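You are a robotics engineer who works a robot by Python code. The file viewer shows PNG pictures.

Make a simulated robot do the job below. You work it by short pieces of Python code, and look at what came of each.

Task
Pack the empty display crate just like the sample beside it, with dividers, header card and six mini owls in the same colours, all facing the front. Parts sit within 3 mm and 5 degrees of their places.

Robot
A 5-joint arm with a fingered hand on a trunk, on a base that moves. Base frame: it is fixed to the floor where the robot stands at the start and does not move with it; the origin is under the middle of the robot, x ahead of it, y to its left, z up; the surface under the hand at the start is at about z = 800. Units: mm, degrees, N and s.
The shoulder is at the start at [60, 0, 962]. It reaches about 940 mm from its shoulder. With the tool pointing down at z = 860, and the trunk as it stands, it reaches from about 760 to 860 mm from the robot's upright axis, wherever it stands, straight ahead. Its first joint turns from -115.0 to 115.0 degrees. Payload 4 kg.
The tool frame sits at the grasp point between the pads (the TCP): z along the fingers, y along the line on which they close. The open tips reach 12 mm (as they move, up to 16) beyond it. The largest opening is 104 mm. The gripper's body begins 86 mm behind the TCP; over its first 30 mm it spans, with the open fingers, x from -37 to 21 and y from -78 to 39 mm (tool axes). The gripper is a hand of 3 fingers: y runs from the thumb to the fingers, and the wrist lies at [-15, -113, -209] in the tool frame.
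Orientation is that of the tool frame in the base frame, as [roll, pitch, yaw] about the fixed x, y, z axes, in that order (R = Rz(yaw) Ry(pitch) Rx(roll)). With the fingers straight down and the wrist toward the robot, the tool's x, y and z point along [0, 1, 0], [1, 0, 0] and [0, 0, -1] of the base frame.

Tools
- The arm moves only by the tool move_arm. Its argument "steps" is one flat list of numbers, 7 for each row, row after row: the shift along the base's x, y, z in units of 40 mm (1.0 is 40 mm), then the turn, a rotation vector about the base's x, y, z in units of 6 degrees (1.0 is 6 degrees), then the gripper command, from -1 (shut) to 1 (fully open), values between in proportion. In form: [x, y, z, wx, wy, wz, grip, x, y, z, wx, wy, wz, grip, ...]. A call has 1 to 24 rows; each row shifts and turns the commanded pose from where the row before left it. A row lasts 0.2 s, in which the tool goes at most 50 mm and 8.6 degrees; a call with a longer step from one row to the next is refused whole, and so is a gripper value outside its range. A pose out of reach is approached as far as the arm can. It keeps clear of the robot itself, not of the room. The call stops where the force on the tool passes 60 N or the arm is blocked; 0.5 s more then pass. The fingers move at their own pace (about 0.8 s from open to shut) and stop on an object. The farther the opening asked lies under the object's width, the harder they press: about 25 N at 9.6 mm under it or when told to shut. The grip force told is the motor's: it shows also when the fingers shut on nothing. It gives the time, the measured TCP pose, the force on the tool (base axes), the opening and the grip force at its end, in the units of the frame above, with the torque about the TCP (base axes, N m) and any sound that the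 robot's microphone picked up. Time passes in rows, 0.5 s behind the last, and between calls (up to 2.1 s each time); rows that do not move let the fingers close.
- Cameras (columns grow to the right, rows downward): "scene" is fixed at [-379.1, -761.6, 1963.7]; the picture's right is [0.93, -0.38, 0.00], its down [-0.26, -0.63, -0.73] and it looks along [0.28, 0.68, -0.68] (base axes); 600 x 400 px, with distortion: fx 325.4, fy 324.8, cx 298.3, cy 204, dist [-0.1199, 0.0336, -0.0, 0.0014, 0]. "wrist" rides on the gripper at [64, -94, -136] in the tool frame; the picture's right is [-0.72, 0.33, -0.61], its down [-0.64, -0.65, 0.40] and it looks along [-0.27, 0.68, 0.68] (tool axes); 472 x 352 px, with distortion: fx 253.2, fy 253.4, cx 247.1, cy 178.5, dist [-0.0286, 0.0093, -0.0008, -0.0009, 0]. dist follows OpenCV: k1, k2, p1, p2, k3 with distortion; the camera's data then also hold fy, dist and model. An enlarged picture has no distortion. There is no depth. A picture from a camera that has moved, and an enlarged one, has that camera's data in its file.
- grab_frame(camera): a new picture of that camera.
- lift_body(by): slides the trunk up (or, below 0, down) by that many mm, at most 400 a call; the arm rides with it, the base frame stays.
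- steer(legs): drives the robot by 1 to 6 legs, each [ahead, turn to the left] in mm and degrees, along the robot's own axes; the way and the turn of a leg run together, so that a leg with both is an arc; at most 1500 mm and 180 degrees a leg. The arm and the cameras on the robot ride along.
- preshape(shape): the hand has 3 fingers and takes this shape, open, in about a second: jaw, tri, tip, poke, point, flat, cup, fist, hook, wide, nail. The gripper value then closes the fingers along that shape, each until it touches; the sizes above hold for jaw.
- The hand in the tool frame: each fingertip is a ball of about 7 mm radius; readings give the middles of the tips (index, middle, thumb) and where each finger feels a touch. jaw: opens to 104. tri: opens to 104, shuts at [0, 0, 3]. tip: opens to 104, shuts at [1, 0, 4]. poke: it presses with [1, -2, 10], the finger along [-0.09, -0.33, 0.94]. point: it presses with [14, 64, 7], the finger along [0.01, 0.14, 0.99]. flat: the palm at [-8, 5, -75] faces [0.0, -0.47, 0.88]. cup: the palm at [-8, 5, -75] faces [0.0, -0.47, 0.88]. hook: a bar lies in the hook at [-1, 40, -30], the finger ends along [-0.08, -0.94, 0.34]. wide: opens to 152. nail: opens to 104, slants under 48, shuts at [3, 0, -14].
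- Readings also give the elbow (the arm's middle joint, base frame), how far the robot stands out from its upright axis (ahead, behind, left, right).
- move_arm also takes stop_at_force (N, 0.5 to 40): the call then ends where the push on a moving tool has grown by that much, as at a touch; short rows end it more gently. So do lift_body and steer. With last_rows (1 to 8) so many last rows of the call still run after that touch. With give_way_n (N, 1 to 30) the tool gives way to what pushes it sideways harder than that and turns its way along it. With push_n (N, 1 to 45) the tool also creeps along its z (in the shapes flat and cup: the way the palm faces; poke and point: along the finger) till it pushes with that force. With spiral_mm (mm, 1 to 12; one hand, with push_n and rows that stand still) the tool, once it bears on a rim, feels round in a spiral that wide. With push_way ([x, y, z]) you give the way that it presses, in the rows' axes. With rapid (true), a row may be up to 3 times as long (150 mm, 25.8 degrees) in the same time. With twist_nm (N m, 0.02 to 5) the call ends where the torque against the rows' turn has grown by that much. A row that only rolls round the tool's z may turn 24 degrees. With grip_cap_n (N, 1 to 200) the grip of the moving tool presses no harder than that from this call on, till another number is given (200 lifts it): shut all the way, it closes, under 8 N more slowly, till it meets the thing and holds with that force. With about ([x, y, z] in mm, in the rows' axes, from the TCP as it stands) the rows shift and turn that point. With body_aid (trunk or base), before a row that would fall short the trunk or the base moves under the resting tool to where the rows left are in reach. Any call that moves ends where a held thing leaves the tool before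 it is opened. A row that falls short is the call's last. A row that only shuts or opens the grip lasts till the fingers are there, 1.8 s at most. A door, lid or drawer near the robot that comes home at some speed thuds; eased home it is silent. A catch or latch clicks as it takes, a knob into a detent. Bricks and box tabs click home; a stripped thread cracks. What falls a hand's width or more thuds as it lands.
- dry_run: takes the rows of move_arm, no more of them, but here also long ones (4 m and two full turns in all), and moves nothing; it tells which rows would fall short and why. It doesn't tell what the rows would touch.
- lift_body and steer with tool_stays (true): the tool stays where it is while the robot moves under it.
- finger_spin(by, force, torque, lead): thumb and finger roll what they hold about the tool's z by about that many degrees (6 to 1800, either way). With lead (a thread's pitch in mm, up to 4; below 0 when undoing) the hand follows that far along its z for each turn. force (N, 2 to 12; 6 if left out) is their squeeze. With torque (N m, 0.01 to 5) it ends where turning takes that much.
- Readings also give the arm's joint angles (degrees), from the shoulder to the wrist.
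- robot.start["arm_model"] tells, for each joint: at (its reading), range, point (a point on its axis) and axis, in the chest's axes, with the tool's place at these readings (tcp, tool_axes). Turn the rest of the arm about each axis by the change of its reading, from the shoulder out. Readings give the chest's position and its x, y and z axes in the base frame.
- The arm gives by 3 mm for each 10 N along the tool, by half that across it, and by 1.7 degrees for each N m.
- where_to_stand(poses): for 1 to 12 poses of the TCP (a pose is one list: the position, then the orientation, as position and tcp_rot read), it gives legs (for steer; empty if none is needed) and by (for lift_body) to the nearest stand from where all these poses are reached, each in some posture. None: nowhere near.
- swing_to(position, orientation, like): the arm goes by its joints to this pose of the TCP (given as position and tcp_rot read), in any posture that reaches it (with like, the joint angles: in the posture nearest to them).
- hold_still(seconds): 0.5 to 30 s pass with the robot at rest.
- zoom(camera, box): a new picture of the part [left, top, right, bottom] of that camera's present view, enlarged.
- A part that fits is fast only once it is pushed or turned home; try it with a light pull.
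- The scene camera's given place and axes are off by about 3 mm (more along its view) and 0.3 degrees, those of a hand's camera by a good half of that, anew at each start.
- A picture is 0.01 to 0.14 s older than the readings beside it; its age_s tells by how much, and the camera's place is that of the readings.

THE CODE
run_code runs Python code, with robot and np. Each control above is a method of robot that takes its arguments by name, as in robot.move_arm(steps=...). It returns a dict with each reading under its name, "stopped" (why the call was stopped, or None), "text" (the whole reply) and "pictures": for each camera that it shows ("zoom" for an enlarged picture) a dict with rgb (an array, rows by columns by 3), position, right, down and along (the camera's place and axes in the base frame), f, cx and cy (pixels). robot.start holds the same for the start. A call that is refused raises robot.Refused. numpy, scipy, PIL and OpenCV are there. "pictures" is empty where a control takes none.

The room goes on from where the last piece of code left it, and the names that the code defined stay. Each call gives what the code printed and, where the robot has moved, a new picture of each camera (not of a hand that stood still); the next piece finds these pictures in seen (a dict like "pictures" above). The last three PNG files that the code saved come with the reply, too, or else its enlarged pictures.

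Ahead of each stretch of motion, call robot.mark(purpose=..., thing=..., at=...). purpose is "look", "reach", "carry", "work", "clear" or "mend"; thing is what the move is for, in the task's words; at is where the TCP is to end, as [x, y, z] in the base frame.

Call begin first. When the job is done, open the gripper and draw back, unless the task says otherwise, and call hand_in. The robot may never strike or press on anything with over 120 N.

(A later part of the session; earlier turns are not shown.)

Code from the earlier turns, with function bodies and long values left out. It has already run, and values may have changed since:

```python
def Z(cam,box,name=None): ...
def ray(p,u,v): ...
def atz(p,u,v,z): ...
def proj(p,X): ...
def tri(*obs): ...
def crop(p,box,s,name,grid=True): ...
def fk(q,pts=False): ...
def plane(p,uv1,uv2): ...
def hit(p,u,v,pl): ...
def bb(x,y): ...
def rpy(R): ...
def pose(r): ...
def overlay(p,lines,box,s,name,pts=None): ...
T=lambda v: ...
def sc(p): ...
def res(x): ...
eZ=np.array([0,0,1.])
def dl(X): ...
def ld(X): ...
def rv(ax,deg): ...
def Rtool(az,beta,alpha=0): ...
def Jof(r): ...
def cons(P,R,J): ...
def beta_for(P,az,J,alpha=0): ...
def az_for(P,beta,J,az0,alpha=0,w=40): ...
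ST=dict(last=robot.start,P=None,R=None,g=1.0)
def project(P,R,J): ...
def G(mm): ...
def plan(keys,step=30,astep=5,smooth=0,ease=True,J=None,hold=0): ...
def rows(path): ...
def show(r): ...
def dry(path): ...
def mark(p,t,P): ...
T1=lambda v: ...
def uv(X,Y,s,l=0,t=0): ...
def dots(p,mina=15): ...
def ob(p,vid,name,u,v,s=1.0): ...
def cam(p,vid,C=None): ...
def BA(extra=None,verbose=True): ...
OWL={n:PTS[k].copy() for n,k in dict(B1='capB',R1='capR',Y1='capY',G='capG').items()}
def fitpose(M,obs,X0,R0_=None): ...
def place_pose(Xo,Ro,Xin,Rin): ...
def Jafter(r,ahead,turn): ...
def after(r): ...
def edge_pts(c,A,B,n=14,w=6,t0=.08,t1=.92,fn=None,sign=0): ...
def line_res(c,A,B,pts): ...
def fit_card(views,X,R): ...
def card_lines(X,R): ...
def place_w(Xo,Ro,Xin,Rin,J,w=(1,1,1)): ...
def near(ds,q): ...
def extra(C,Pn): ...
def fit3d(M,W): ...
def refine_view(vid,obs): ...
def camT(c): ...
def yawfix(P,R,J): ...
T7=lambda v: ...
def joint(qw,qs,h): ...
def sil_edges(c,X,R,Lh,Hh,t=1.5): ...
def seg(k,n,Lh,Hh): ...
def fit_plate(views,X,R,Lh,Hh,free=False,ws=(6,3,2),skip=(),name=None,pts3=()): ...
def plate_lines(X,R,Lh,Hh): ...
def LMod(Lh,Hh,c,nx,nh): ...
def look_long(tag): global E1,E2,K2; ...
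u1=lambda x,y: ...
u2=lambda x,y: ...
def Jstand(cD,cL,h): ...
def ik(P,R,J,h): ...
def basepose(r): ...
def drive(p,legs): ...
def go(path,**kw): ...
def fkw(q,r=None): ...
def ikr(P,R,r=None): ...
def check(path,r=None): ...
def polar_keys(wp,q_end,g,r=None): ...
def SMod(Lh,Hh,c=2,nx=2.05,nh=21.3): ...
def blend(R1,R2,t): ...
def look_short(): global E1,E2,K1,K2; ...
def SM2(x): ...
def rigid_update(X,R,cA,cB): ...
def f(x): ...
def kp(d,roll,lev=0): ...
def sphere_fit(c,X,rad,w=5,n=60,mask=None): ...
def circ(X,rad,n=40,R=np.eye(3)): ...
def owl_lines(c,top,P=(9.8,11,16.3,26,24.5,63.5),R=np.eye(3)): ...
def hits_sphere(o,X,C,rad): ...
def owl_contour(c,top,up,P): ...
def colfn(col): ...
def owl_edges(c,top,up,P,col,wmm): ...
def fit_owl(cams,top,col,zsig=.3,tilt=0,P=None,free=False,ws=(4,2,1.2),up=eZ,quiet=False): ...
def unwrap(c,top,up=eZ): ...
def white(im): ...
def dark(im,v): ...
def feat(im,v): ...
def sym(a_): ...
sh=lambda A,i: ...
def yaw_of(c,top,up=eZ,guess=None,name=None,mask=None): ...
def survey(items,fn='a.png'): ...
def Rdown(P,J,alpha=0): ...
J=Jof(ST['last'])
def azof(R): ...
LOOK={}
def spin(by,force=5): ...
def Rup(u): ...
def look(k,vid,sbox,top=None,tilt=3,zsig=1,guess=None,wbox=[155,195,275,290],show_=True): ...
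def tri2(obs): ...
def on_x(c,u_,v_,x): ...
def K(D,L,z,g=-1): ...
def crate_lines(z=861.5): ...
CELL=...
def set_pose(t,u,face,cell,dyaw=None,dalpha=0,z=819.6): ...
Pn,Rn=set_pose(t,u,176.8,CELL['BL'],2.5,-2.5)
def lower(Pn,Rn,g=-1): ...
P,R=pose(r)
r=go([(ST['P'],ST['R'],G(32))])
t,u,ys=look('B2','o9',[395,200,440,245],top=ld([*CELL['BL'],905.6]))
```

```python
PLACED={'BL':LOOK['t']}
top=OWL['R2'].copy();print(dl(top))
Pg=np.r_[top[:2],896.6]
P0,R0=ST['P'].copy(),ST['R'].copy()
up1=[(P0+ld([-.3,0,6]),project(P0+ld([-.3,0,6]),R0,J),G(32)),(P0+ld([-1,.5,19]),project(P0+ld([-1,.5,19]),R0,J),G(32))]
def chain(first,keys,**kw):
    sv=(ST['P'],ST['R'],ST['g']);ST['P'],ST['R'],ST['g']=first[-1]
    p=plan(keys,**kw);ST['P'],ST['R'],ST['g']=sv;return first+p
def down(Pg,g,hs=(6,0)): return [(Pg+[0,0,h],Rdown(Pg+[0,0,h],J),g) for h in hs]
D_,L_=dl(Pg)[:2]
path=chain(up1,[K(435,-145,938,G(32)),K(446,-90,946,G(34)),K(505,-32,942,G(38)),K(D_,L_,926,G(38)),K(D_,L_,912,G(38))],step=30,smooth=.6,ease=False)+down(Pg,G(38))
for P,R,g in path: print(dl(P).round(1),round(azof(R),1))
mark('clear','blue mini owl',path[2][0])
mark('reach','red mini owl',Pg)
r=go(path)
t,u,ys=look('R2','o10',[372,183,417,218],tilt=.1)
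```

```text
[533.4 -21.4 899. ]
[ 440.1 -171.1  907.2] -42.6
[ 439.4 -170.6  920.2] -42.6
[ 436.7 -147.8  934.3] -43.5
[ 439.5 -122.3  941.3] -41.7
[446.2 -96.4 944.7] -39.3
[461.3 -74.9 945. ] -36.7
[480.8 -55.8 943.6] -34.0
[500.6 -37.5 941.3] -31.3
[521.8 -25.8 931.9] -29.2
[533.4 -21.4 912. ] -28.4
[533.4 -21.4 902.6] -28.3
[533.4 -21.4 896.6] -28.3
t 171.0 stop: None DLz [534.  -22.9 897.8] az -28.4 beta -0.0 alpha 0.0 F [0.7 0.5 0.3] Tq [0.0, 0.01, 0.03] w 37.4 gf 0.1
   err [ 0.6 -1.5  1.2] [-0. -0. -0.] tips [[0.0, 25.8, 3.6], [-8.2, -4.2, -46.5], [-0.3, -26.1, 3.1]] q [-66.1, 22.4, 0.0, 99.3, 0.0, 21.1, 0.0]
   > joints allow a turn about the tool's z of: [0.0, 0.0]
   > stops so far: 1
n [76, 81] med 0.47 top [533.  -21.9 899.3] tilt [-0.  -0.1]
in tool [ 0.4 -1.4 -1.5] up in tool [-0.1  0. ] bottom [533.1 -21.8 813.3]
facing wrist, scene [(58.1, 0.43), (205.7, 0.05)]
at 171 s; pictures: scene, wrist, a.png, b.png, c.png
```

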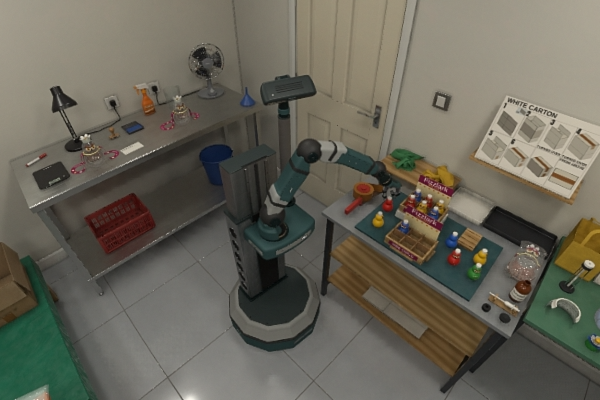

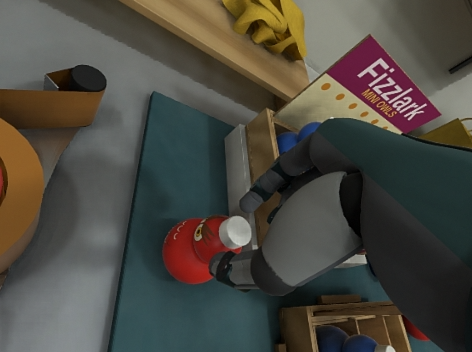

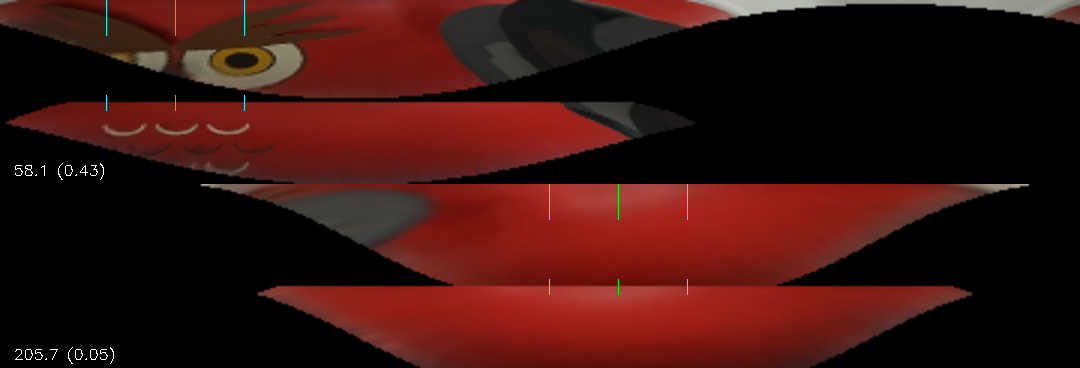

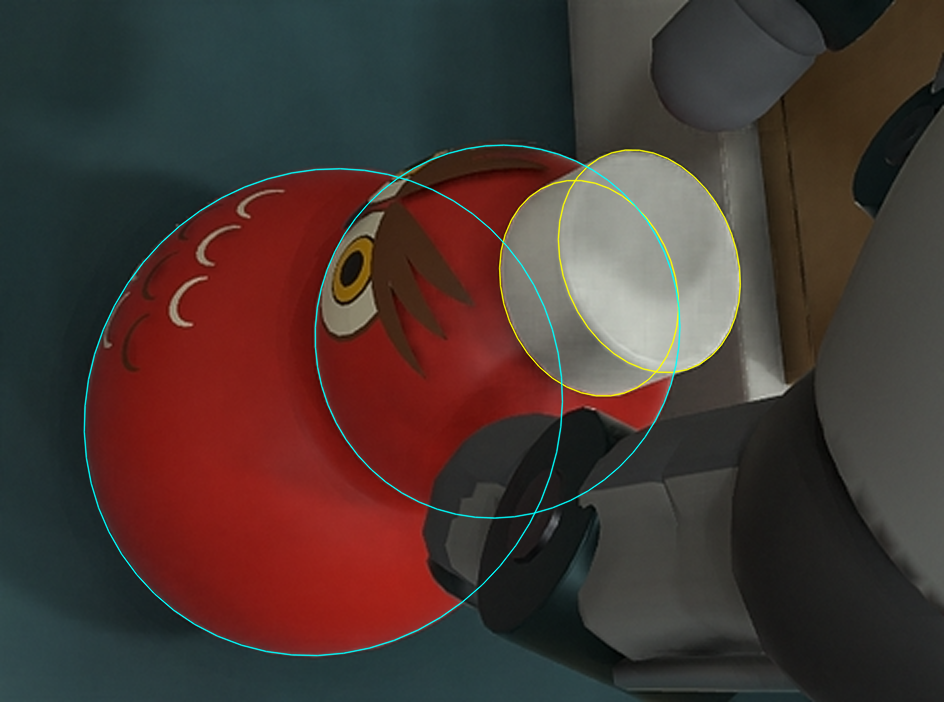

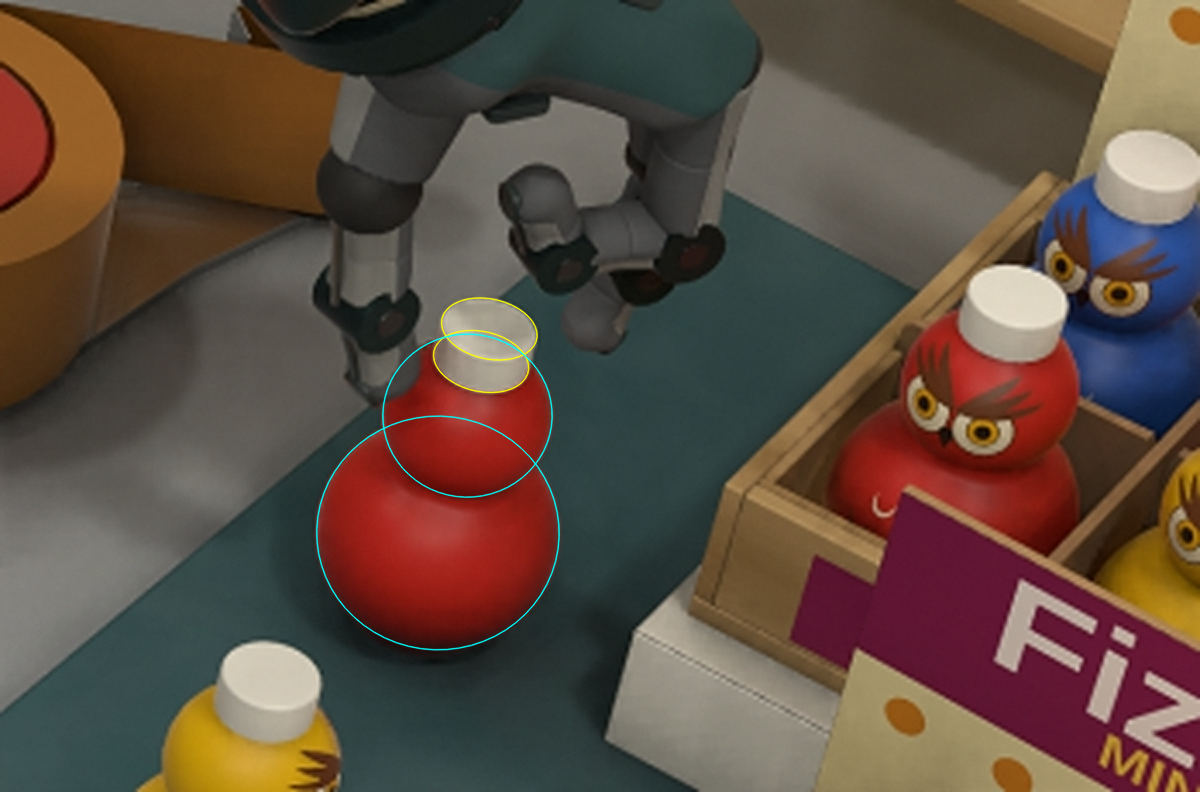

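```python
OWL['R2']=t
mark('work','red mini owl',Pg)
r=spin(-95)
t,u,ys=look('R2','o11',[372,183,417,218],tilt=1)
```

```text
spin -95 rolled -94.0 strokes 3 stopped None tips [[0.8, 19.9, 3.7], [-9.4, -4.3, -49.2], [-1.3, -20.8, 1.7]] w 29.2 t 180.1
n [68, 82] med 0.59 top [532.3 -25.5 899.4] tilt [-0.1 -0.1]
in tool [-3.5 -0.1 -1.8] up in tool [-0.1 -0.1] bottom [532.5 -25.4 813.4]
facing wrist, scene [(197.5, 0.12), (205.1, 0.67)]
at 180 s; pictures: scene, wrist, a.png, b.png, c.png
```

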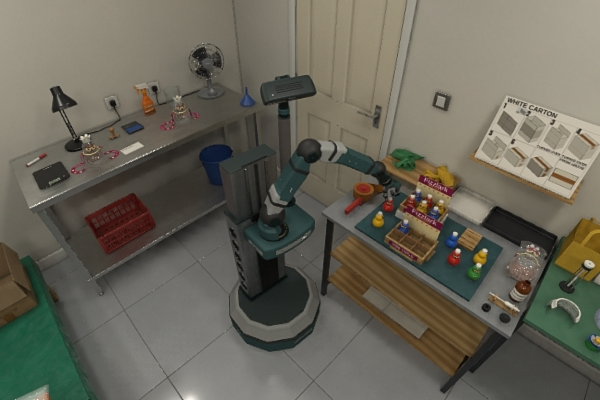

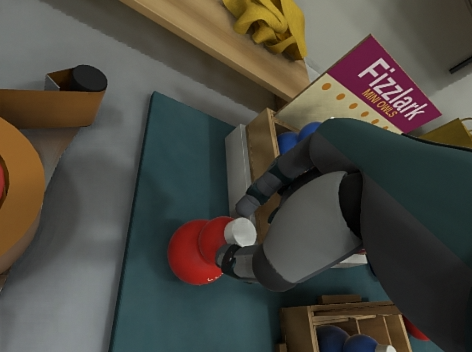

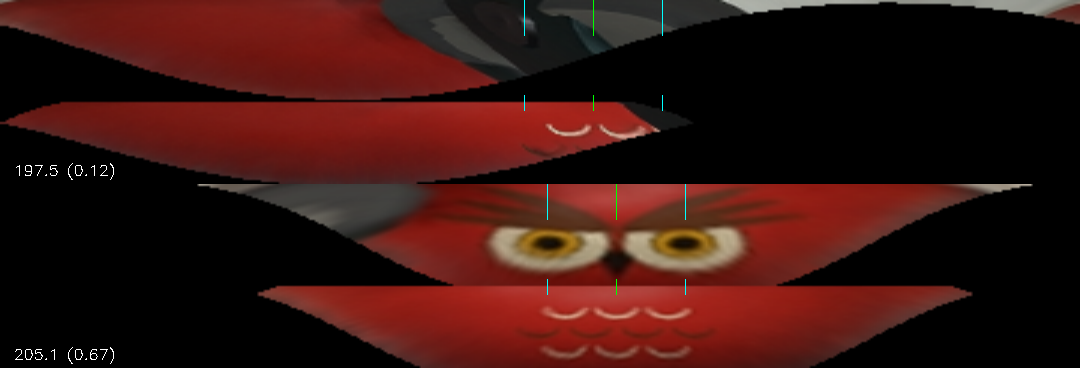

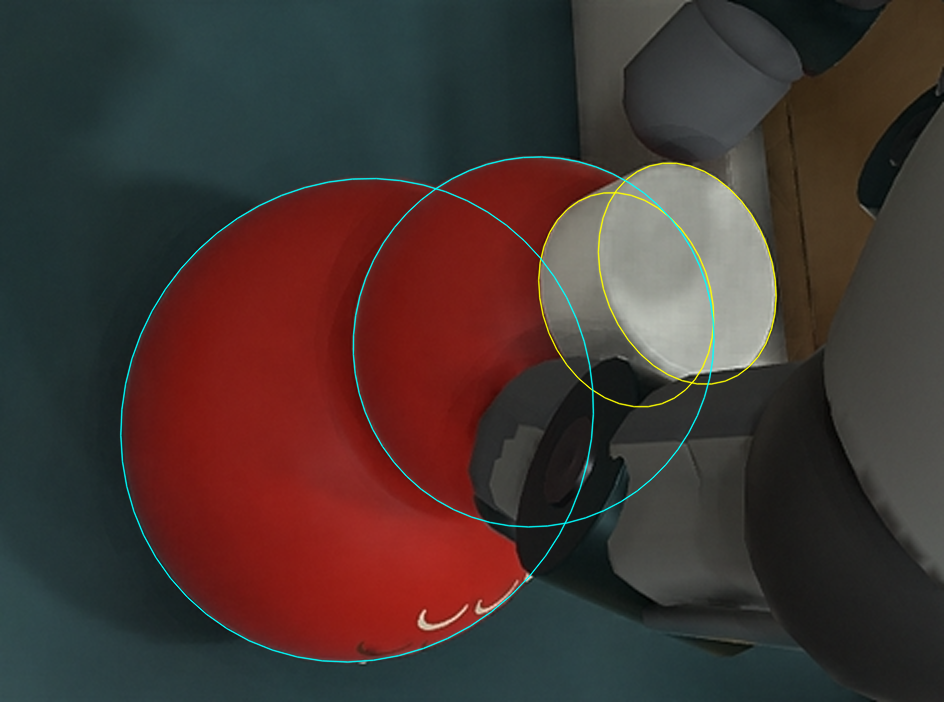

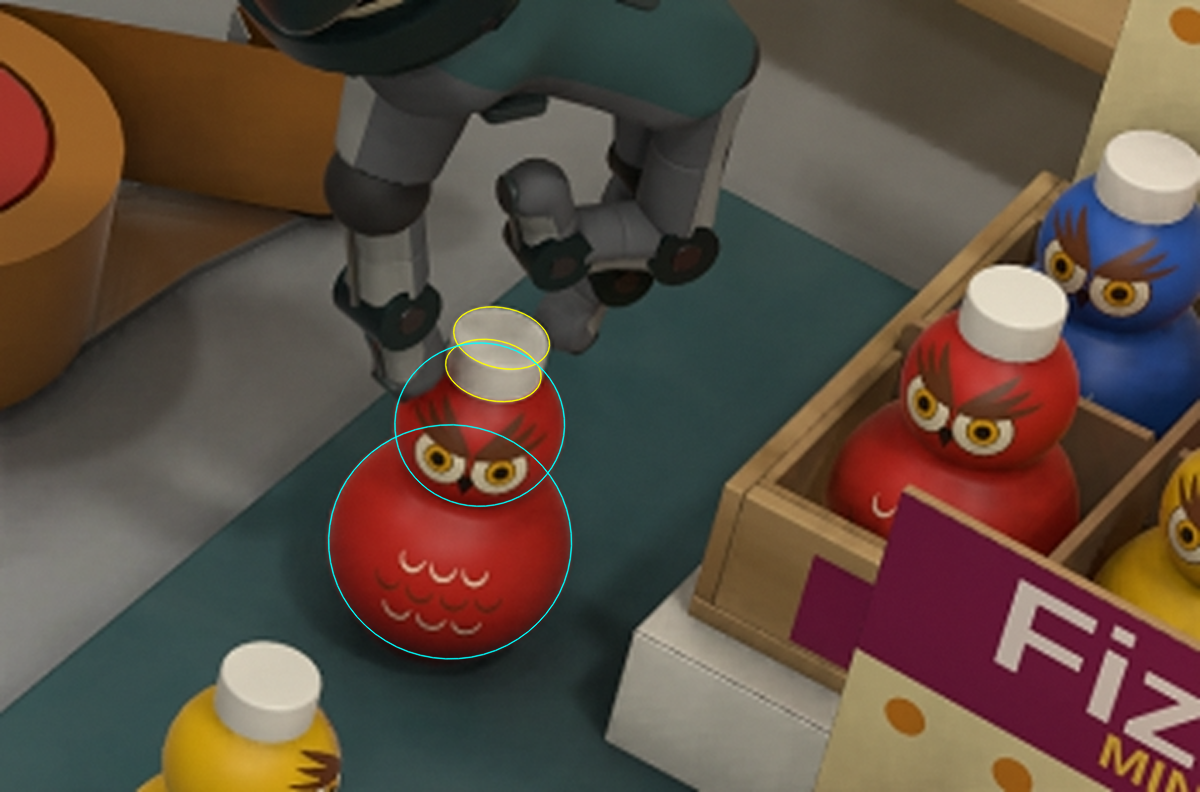

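```python
OWL['R2']=t
def grip_lift(dx,dy,dz=0,w=29,thing='',dest=None):
    Pn=ST['P']+ST['R']@np.array([dx,dy,dz]);Rn=Rdown(Pn,J)
    mark('reach',thing,Pn)
    r=go([(Pn,Rn,G(w)),(Pn,Rn,G(w)),(Pn,Rn,-1),(Pn,Rn,-1)],grip_cap_n=6)
    tc=r.get('touch');
    if r.get('short') or r['grip_force']<4 or r['gripper_width']<10: print('no good grip');return r
    mark('carry',thing,dest)
    return go([(Pn+[0,0,h],Rdown(Pn+[0,0,h],J),-1) for h in (4,12,24)])
r=grip_lift(-3.6,0.2,0.4,29,'red mini owl',ld([*CELL['BM'],902]))
P,R=pose(r)
t,u,ys=look('R2','o12',[372,180,417,215],top=P+R@np.array([0,0,-2.3]))
```

```text
t 182.3 stop: None DLz [530.9 -24.5 897. ] az -28.4 beta 0.2 alpha 0.1 F [-0.1 -0.5  1. ] Tq [-0.01, 0.01, -0.02] w 17.4 gf 6.0
   err [-1.   0.2  0.8] [-0.2  0.   0.2] tips [[0.2, 14.1, 4.4], [-8.6, -3.8, -53.2], [0.2, -16.9, 3.1]] q [-65.8, 22.3, 0.0, 99.6, 0.0, 21.0, -0.2]
   > mean force: [0.18, 0.15, 0.0]
   > touch: [[0.7, 10.0, 4.0], -, [-0.4, -11.1, 3.0]]
   > joints allow a turn about the tool's z of: [0.0, 0.0]
   > stops so far: 1
t 183.4 stop: None DLz [532.4 -25.2 922.7] az -28.4 beta 0.1 alpha 0.1 F [ 1.1 -1.2 -0.1] Tq [-0.02, 0.03, -0.02] w 17.0 gf 6.2
   err [ 0.5 -0.5  2.5] [-0.1 -0.   0.2] tips [[0.2, 14.1, 4.4], [-7.9, -1.3, -57.7], [0.2, -16.9, 3.1]] q [-65.8, 20.5, 0.0, 97.7, 0.0, 24.6, -0.2]
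   > touch: [[0.4, 10.1, 4.3], -, [-0.6, -11.2, 3.5]]
   > joints allow a turn about the tool's z of: [0.0, 0.0]
   > stops so far: 1
n [65, 79] med 0.71 top [530.5 -25.1 925. ] tilt [-1.7  1. ]
in tool [-0.8 -1.7 -2.3] up in tool [ 0.  -1.9] bottom [533.  -26.7 839. ]
facing wrist, scene [(205.9, 0.23), (205.2, 0.64)]
at 183 s; pictures: scene, wrist, a.png, b.png, c.png
```

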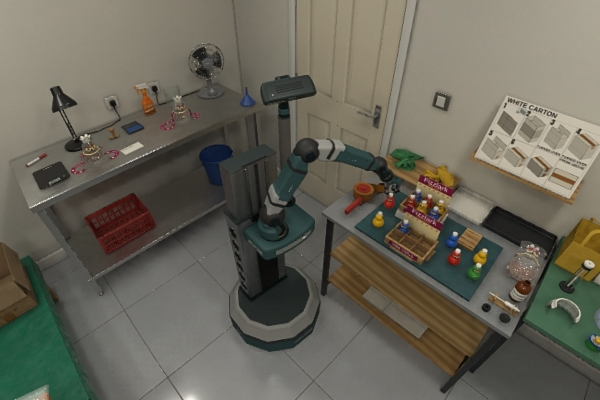

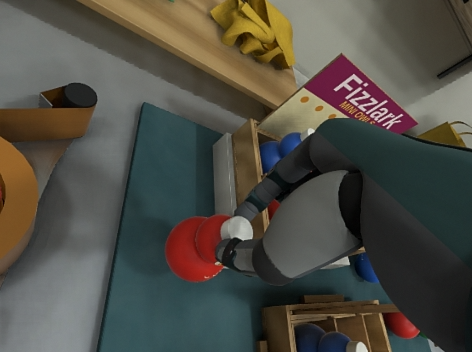

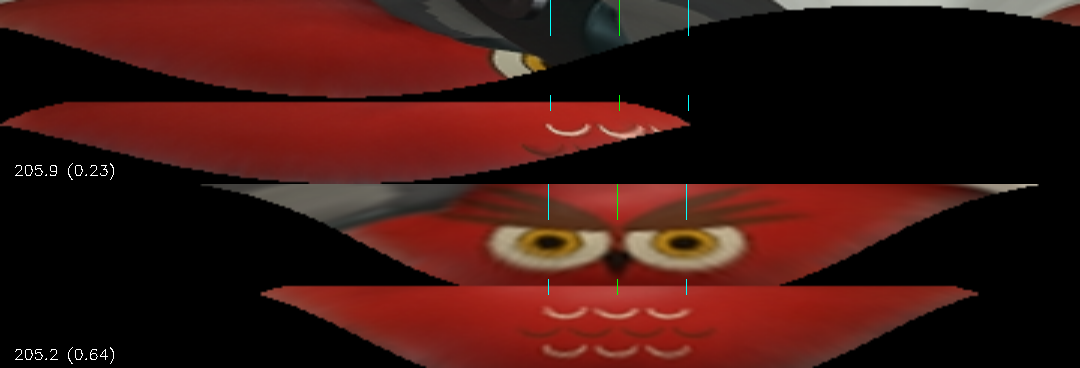

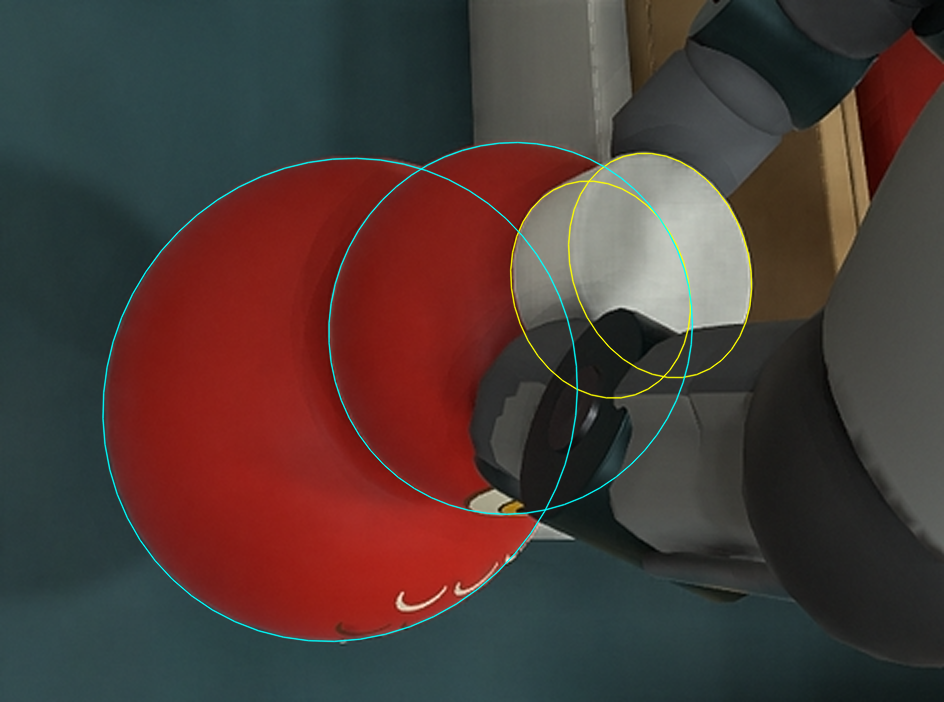

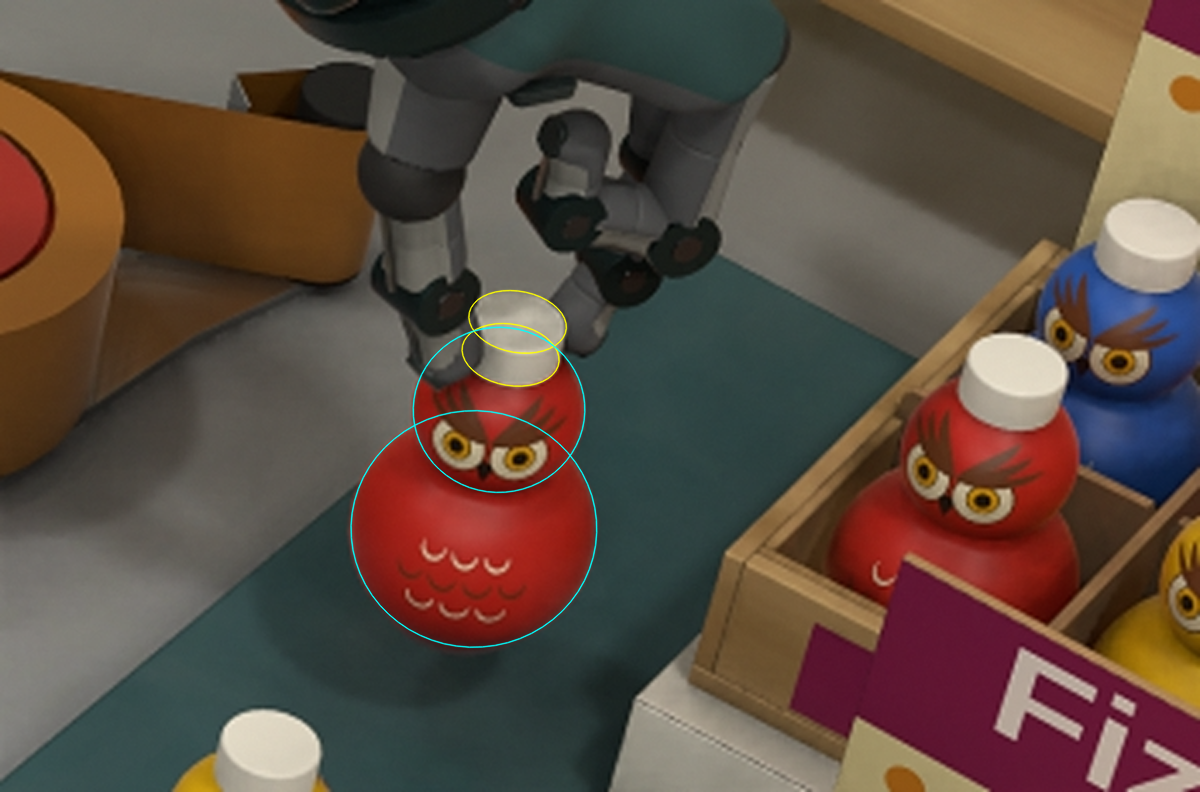

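```python
def set_pose(t,u,face,cell,resid=0,dalpha=0,z=819.6):
    "tool pose (from the commanded one) that stands the measured owl in the cell, facing 180+resid"
    P,R=ST['P'],ST['R'];b=t-86*u;tgt=ld([*cell,z]);dyaw=(180+resid-face+180)%360-180
    def mk(x):
        dR=rv(eZ,dyaw)@rv(R[:,1],x)@rv(R[:,0],dalpha);return tgt+dR@(P-b),dR@R,dR
    from scipy.optimize import brentq
    x=brentq(lambda x:cons(*mk(x)[:2],J),-15,15)
    Pn,Rn,dR=mk(x)
    print('yaw',round(dyaw,1),'lean about y',round(x,2),'owl tilt after',np.degrees(dl(dR@u)[:2]).round(1),'TCP',dl(Pn).round(1),'knuckle D',round(dl(Pn+Rn@np.array([10,30,-66]))[0]+9,1), dl(Pn+Rn@np.array([16.5,34.5,-40]))[0].round(1))
    return Pn,Rn
for res,da in ((1,0),(1,1.5),(0,1.5)): Pn,Rn=set_pose(t,u,205.4,CELL['BM'],res,da)
Pn,Rn=set_pose(t,u,205.4,CELL['BM'],1,1.5)
Ph=Pn+[0,0,35]
path=plan([K(522,-31,965),K(472,-75,1000),K(436,-135,1003),K(434,-197,1002),(Pn+ld([-1,2,73]),Rn,-1),(Ph,Rn,-1)],step=32,smooth=.7)
for P,R,g in path: print(dl(P).round(1),round(azof(R),1))
r=go(path)
P,R=pose(r)
t,u,ys=look('R2','o13',[400,200,445,245],top=P+R@np.array([0,-1,-2.3]))
```

```text
yaw -24.4 lean about y 2.77 owl tilt after [-3.3 -0. ] TCP [ 437.  -233.5  900.7] knuckle D 469.4 469.3
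yaw -24.4 lean about y 2.63 owl tilt after [-2.3 -1.1] TCP [ 438.4 -235.1  900.8] knuckle D 472.0 471.5
yaw -25.4 lean about y 3.26 owl tilt after [-2.8 -1.5] TCP [ 437.6 -235.5  900.7] knuckle D 470.3 470.0
yaw -24.4 lean about y 2.63 owl tilt after [-2.3 -1.1] TCP [ 438.4 -235.1  900.8] knuckle D 472.0 471.5
[528.6 -26.8 935. ] -29.0
[519.2 -33.8 961.6] -29.8
[501.8 -48.8 979.1] -32.2
[481.6 -67.1 992.9] -34.8
[ 463.6  -89.4 1000.4] -37.6
[ 447.7 -115.5 1002. ] -40.7
[ 437.2 -143.3 1002.7] -43.4
[ 434.8 -173.6 1002.4] -45.6
[ 434.9 -202.   995.6] -48.1
[ 436.7 -224.6  977.5] -52.0
[ 438.  -234.3  951.1] -53.0
[ 438.4 -235.1  935.8] -53.0
t 186.3 stop: None DLz [ 435.9 -234.7  939.8] az -53.0 beta -2.7 alpha -1.6 F [-0.5 -0.1  0.5] Tq [0.04, 0.03, 0.01] w 17.0 gf 5.8
   err [-2.5  0.4  4. ] [ 0.1 -0.   0.1] tips [[0.2, 14.1, 4.4], [-7.9, -1.3, -57.7], [0.2, -16.9, 3.1]] q [-45.0, 29.2, 0.0, 81.3, 0.0, 34.1, 4.5]
   > touch: [[-0.1, 10.7, 4.0], -, [-0.2, -10.2, 3.2]]
   > joints allow a turn about the tool's z of: [0.0, 0.0]
   > stops so far: 1
n [58, 81] med 0.77 top [ 436.9 -234.3  940.4] tilt [-1.6 -1.6]
in tool [ 1.   0.3 -0.5] up in tool [ 0.4 -1.3] bottom [ 439.3 -231.9  854.5]
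facing wrist, scene [(181.8, 0.16), (180.8, 0.65)]
at 186 s; pictures: scene, wrist, a.png, b.png, c.png
```

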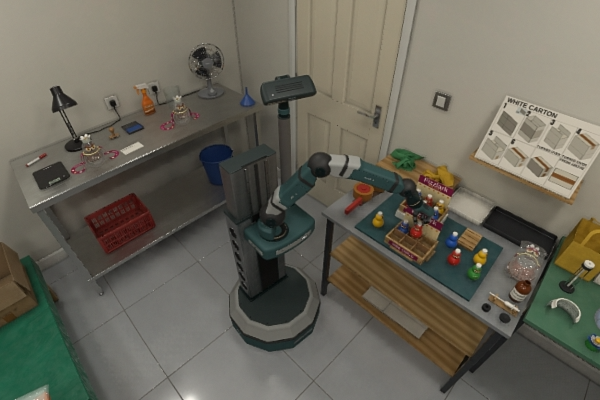

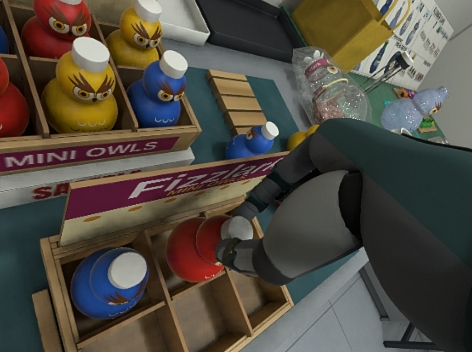

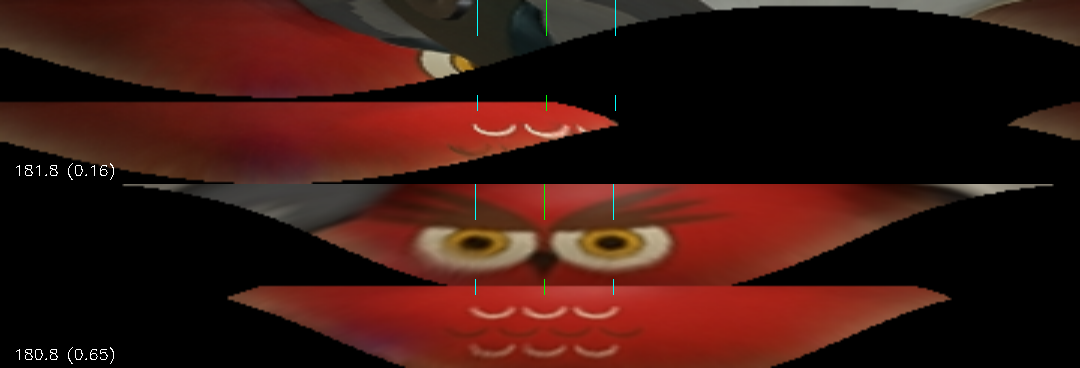

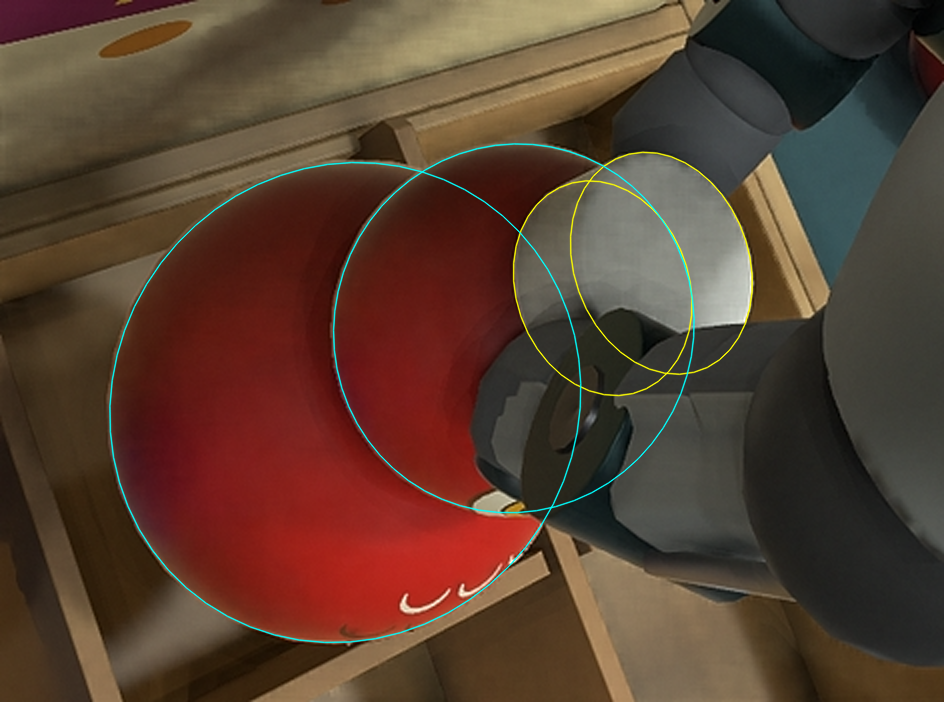

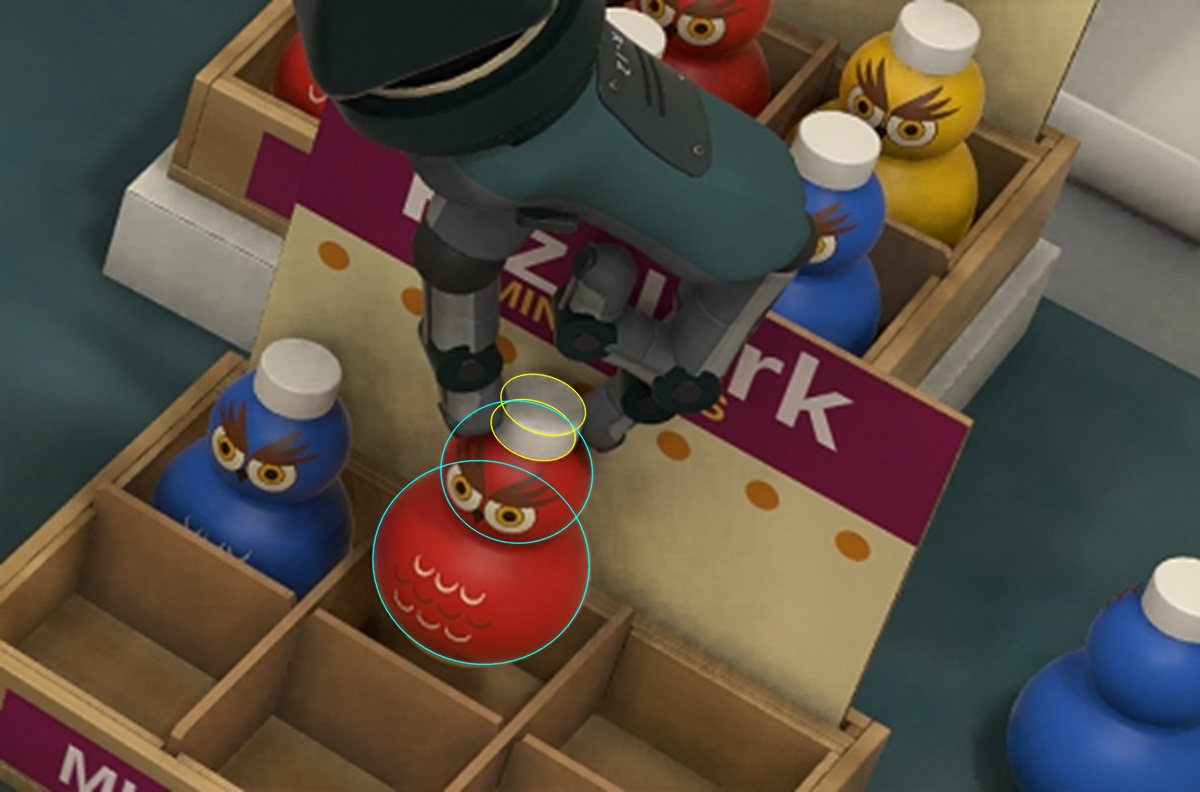

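```python
cs=LOOK['cs'];cw=LOOK['cw']
tb,ub=fit_owl([cs],ld([441,-171,905.6]),'B',zsig=.05);print('blue scene',yaw_of(cs,tb)[:2]);PLACED['BL']=tb
zb=Z('wrist',[55,230,175,330]);cb=cam(zb,'o13')
tb2,_=fit_owl([cb],tb,'B',zsig=30,ws=(6,4,2,1.2));print('blue wrist',yaw_of(cb,tb2)[:2]);off=tb2-tb;print('offset',dl(off))
tw,uw=fit_owl([cw],t,'R',zsig=30,tilt=5,up=u);print('wrist only bottom',dl(tw-86*uw),'corrected',dl(tw-86*uw-off), 'in tool',pose(ST['last'])[1].T@(tw-pose(ST['last'])[0]))
ts,us=fit_owl([cs],np.r_[t[:2],(tw-off)[2]],'R',zsig=.05,tilt=5,up=u);print('scene only bottom',dl(ts-86*us))
zw=Z('wrist',[40,195,300,352]);c2=cam(zw,'o13');c2['position']=np.array(c2['position'])-off
overlay(c2,crate_lines(),[0,0,472,zw['rgb'].shape[0]],3,'b.png')
```

```text
n [53] med 0.51 top [ 440.7 -170.9  905.6] tilt [ 0. -0.]
blue scene (np.float64(180.82114682043385), np.float64(0.5370843543260692))
n [63] med 0.64 top [ 441.8 -169.8  905.6] tilt [0. 0.]
blue wrist (np.float64(181.6455006239748), np.float64(0.1816540743170323))
offset [1.2 1.  0. ]
n [59] med 0.79 top [ 436.9 -234.2  940.6] tilt [-1.6 -1.7]
wrist only bottom [ 439.3 -231.7  854.7] corrected [ 438.1 -232.7  854.6] in tool [ 1.1  0.2 -0.7]
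n [77] med 0.81 top [ 436.8 -234.3  940.5] tilt [-1.  -1.3]
scene only bottom [ 438.3 -232.3  854.6]
at 186 s; pictures: b.png
```

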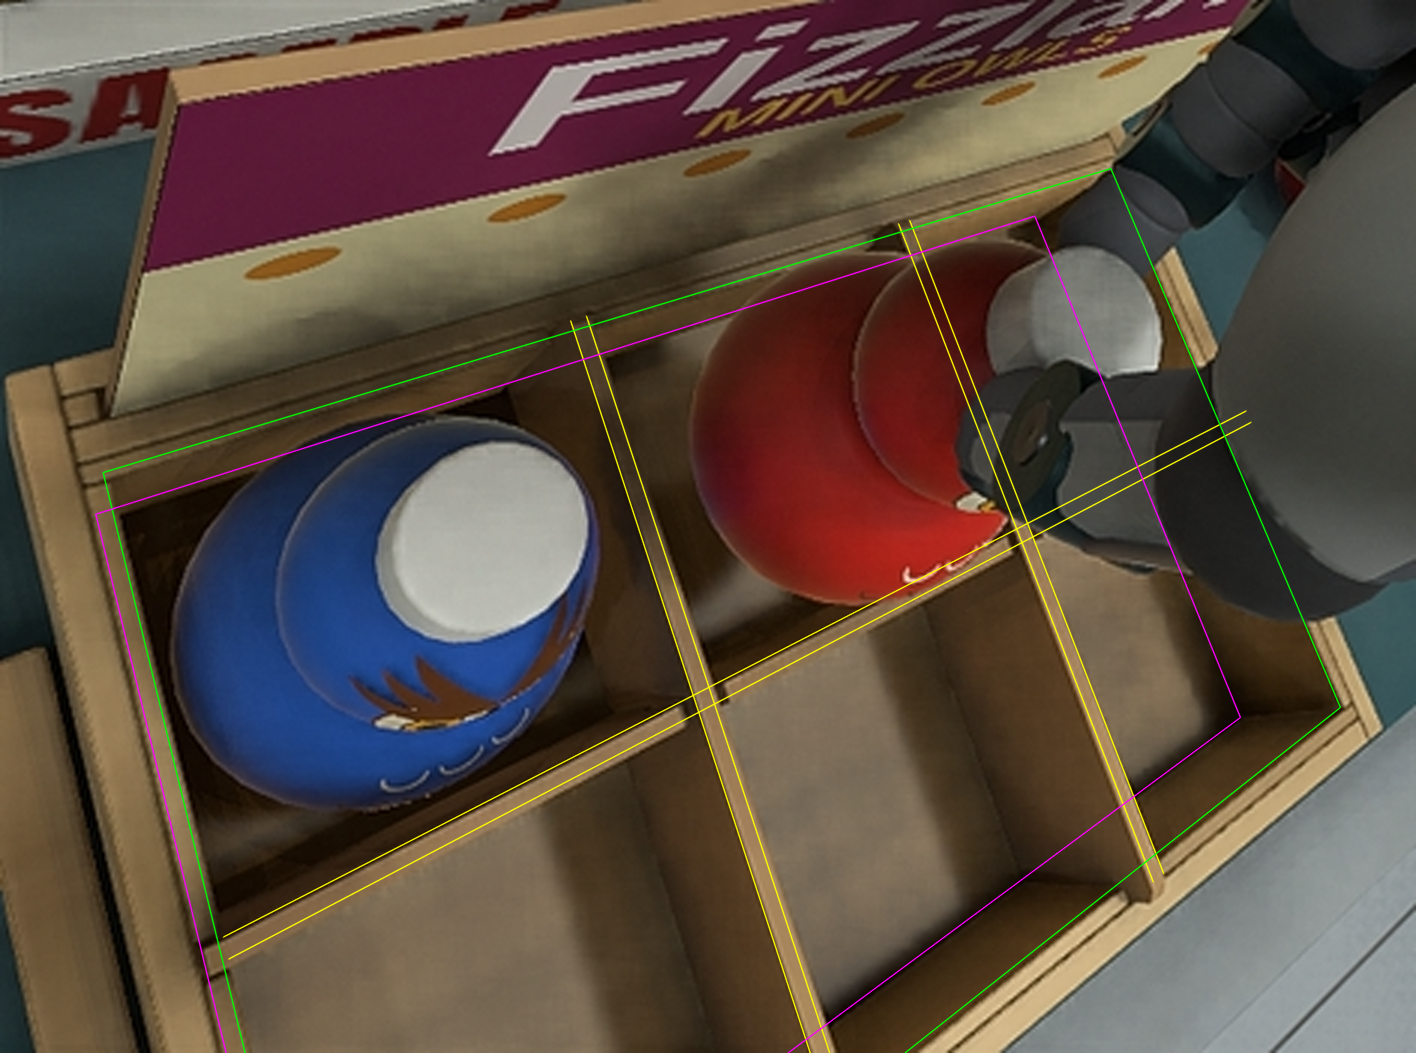

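```python
CELL['BM']=(440.2,-233.2)
b=ld([438.6,-232.3,854.6])
Pn=ST['P']+ld([*CELL['BM'],819.4])-b;Rn=project(Pn,ST['R'],J)
r=lower(Pn,Rn)
P,R=pose(r)
t,u,ys=look('R2','o14',[400,205,445,250],top=ld([438,-235,905.6]))
```

```text
t 188.7 stop: stopped in row 8: the force on the tool changed by as much as was asked; the commanded pose now lies on the row's line, as far along as the tool got DLz [ 439.5 -234.9  903.7] az -53.2 beta -2.6 alpha -1.6 F [0.1 0.3 2. ] Tq [0.0, 0.0, -0.02] w 15.8 gf 6.1
   err [-0.5  1.   3.1] [ 0.   0.1 -0.2] tips [[-0.4, 15.0, 3.9], [-7.9, -1.3, -57.7], [-0.1, -15.1, 3.0]] q [-45.2, 31.4, 0.0, 83.7, 0.0, 29.4, 4.6]
   > touch: [[0.3, 10.1, 4.0], -, [-0.3, -10.3, 2.7]]
   > joints allow a turn about the tool's z of: [0.0, 0.0]
   > stops so far: 1
   > stopped in row 8: the force on the tool changed by as much as was asked; the commanded pose now lies on the row's line, as far along as the tool got
n [44, 49] med 0.6 top [ 438.6 -235.7  906.2] tilt [-1.2 -1.2]
in tool [-1.   0.  -2.6] up in tool [ 0.9 -1.3] bottom [ 440.5 -233.9  820.3]
facing wrist, scene [(182.0, 0.25), (181.0, 0.58)]
at 189 s; pictures: scene, wrist, a.png, b.png, c.png
```

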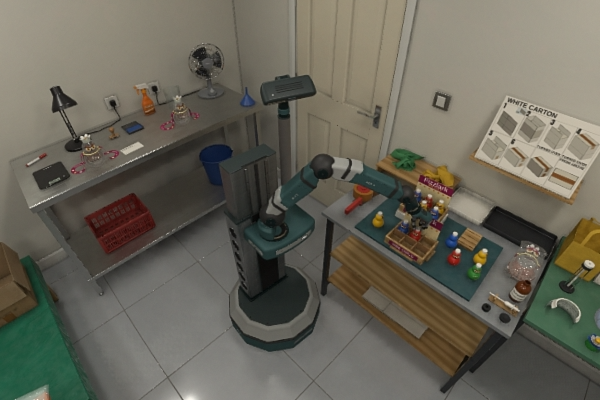

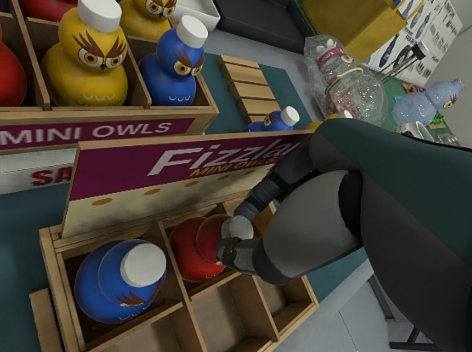

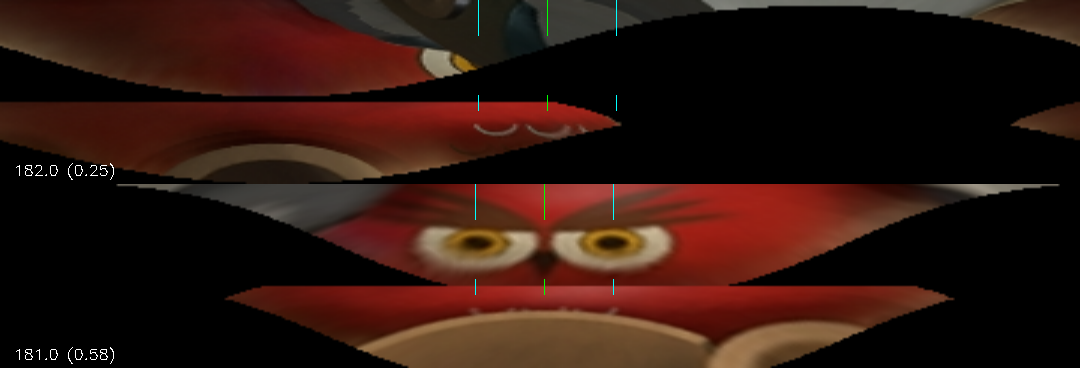

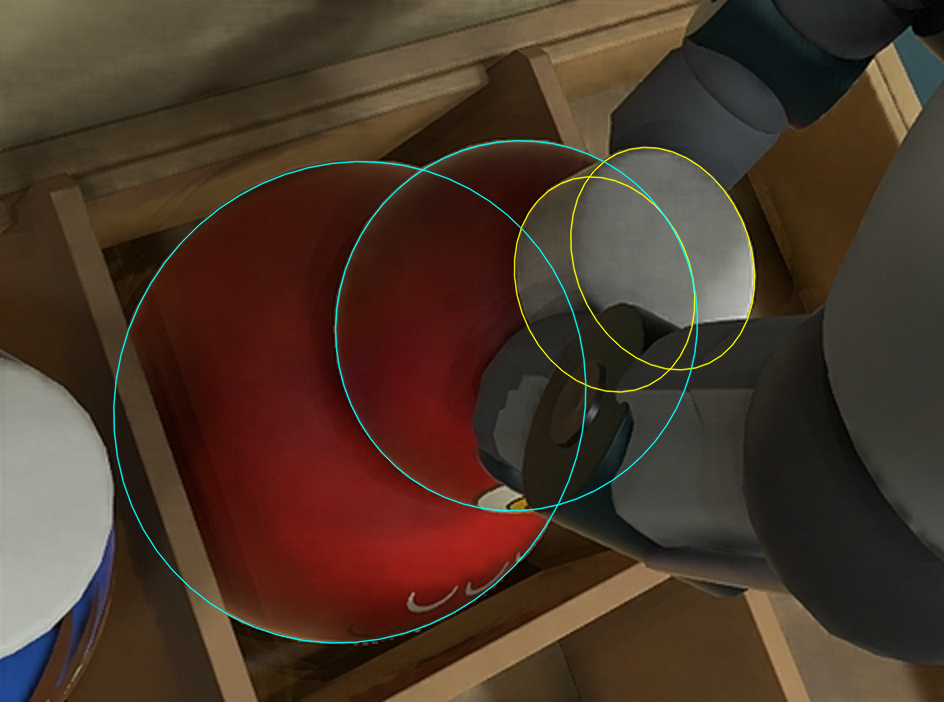

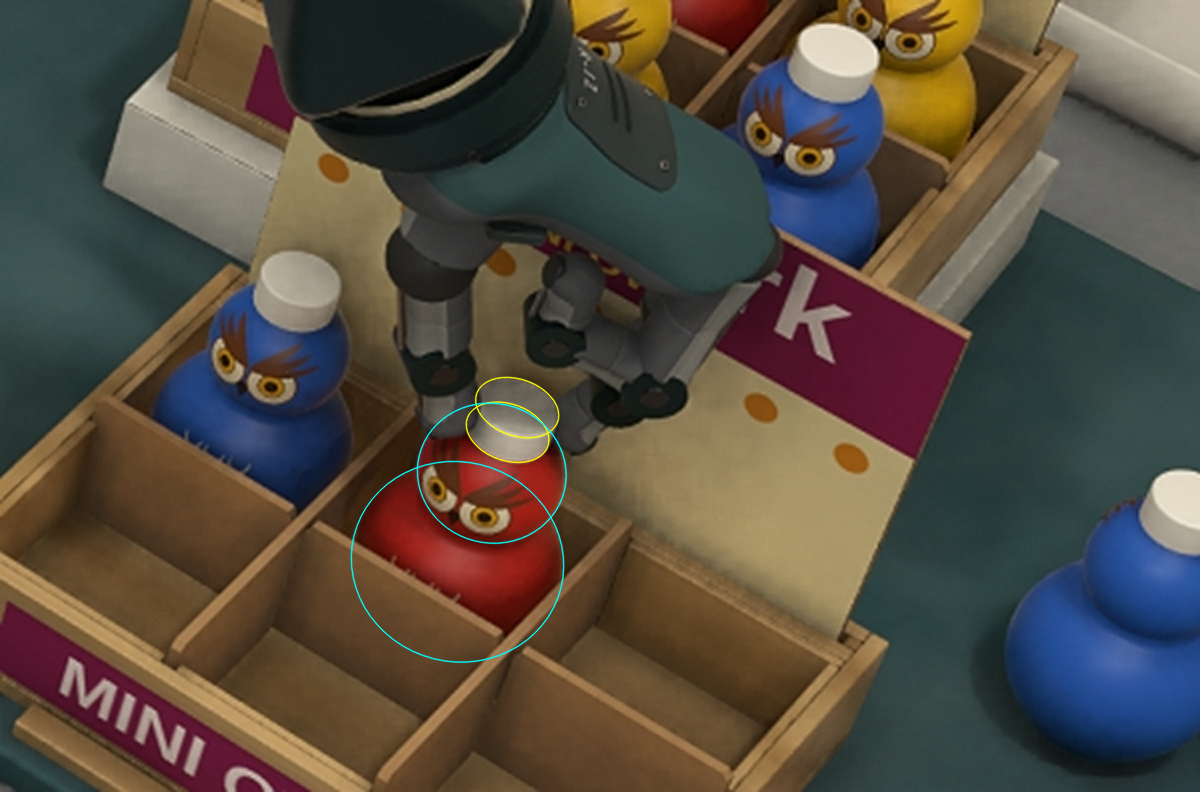

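```python
ST['P']=Pn+[0,0,.8];ST['R']=project(ST['P'],Rn,J)
mark('clear','red mini owl',ld([432,-225,930]))
r=go([(ST['P'],ST['R'],G(32))])
t,u,ys=look('R2','o15',[400,205,445,250],top=ld([*CELL['BM'],905.6]),show_=False)
PLACED['BM']=t
sL=Z('scene',[365,200,405,235]);OWL['Y2'],_=fit_owl([cam(sL,'s')],np.r_[OWL['Y2'][:2],898.7],'Y',zsig=.05);print(yaw_of(cam(sL,'s'),OWL['Y2'])[:2])
```

```text
t 190.0 stop: None DLz [ 440.1 -235.3  902.4] az -53.2 beta -2.6 alpha -1.6 F [-1.1 -0.6  0. ] Tq [0.04, -0.01, -0.01] w 31.9 gf 0.0
   err [0.1 0.7 1. ] [ 0.   0.1 -0.2] tips [[-0.6, 23.8, 3.3], [-8.7, -3.6, -48.1], [0.4, -24.0, 2.6]] q [-45.2, 31.4, 0.0, 83.8, 0.0, 29.4, 4.6]
   > mean force: [0.06, -0.05, 0.74]
   > joints allow a turn about the tool's z of: [0.0, 0.0]
   > stops so far: 1
n [54, 57] med 0.63 top [ 440.9 -233.4  905.7] tilt [ 0. -0.]
in tool [ 1.9 -1.1 -3.2] up in tool [ 2.6 -1.6] bottom [ 440.8 -233.4  819.7]
facing wrist, scene [(182.4, 0.16), (180.7, 0.65)]
n [93] med 0.48 top [407.4 -51.  898.7] tilt [-0. -0.]
(np.float64(301.0867992388907), np.float64(0.5565935324911014))
at 190 s; pictures: scene, wrist, a.png
```

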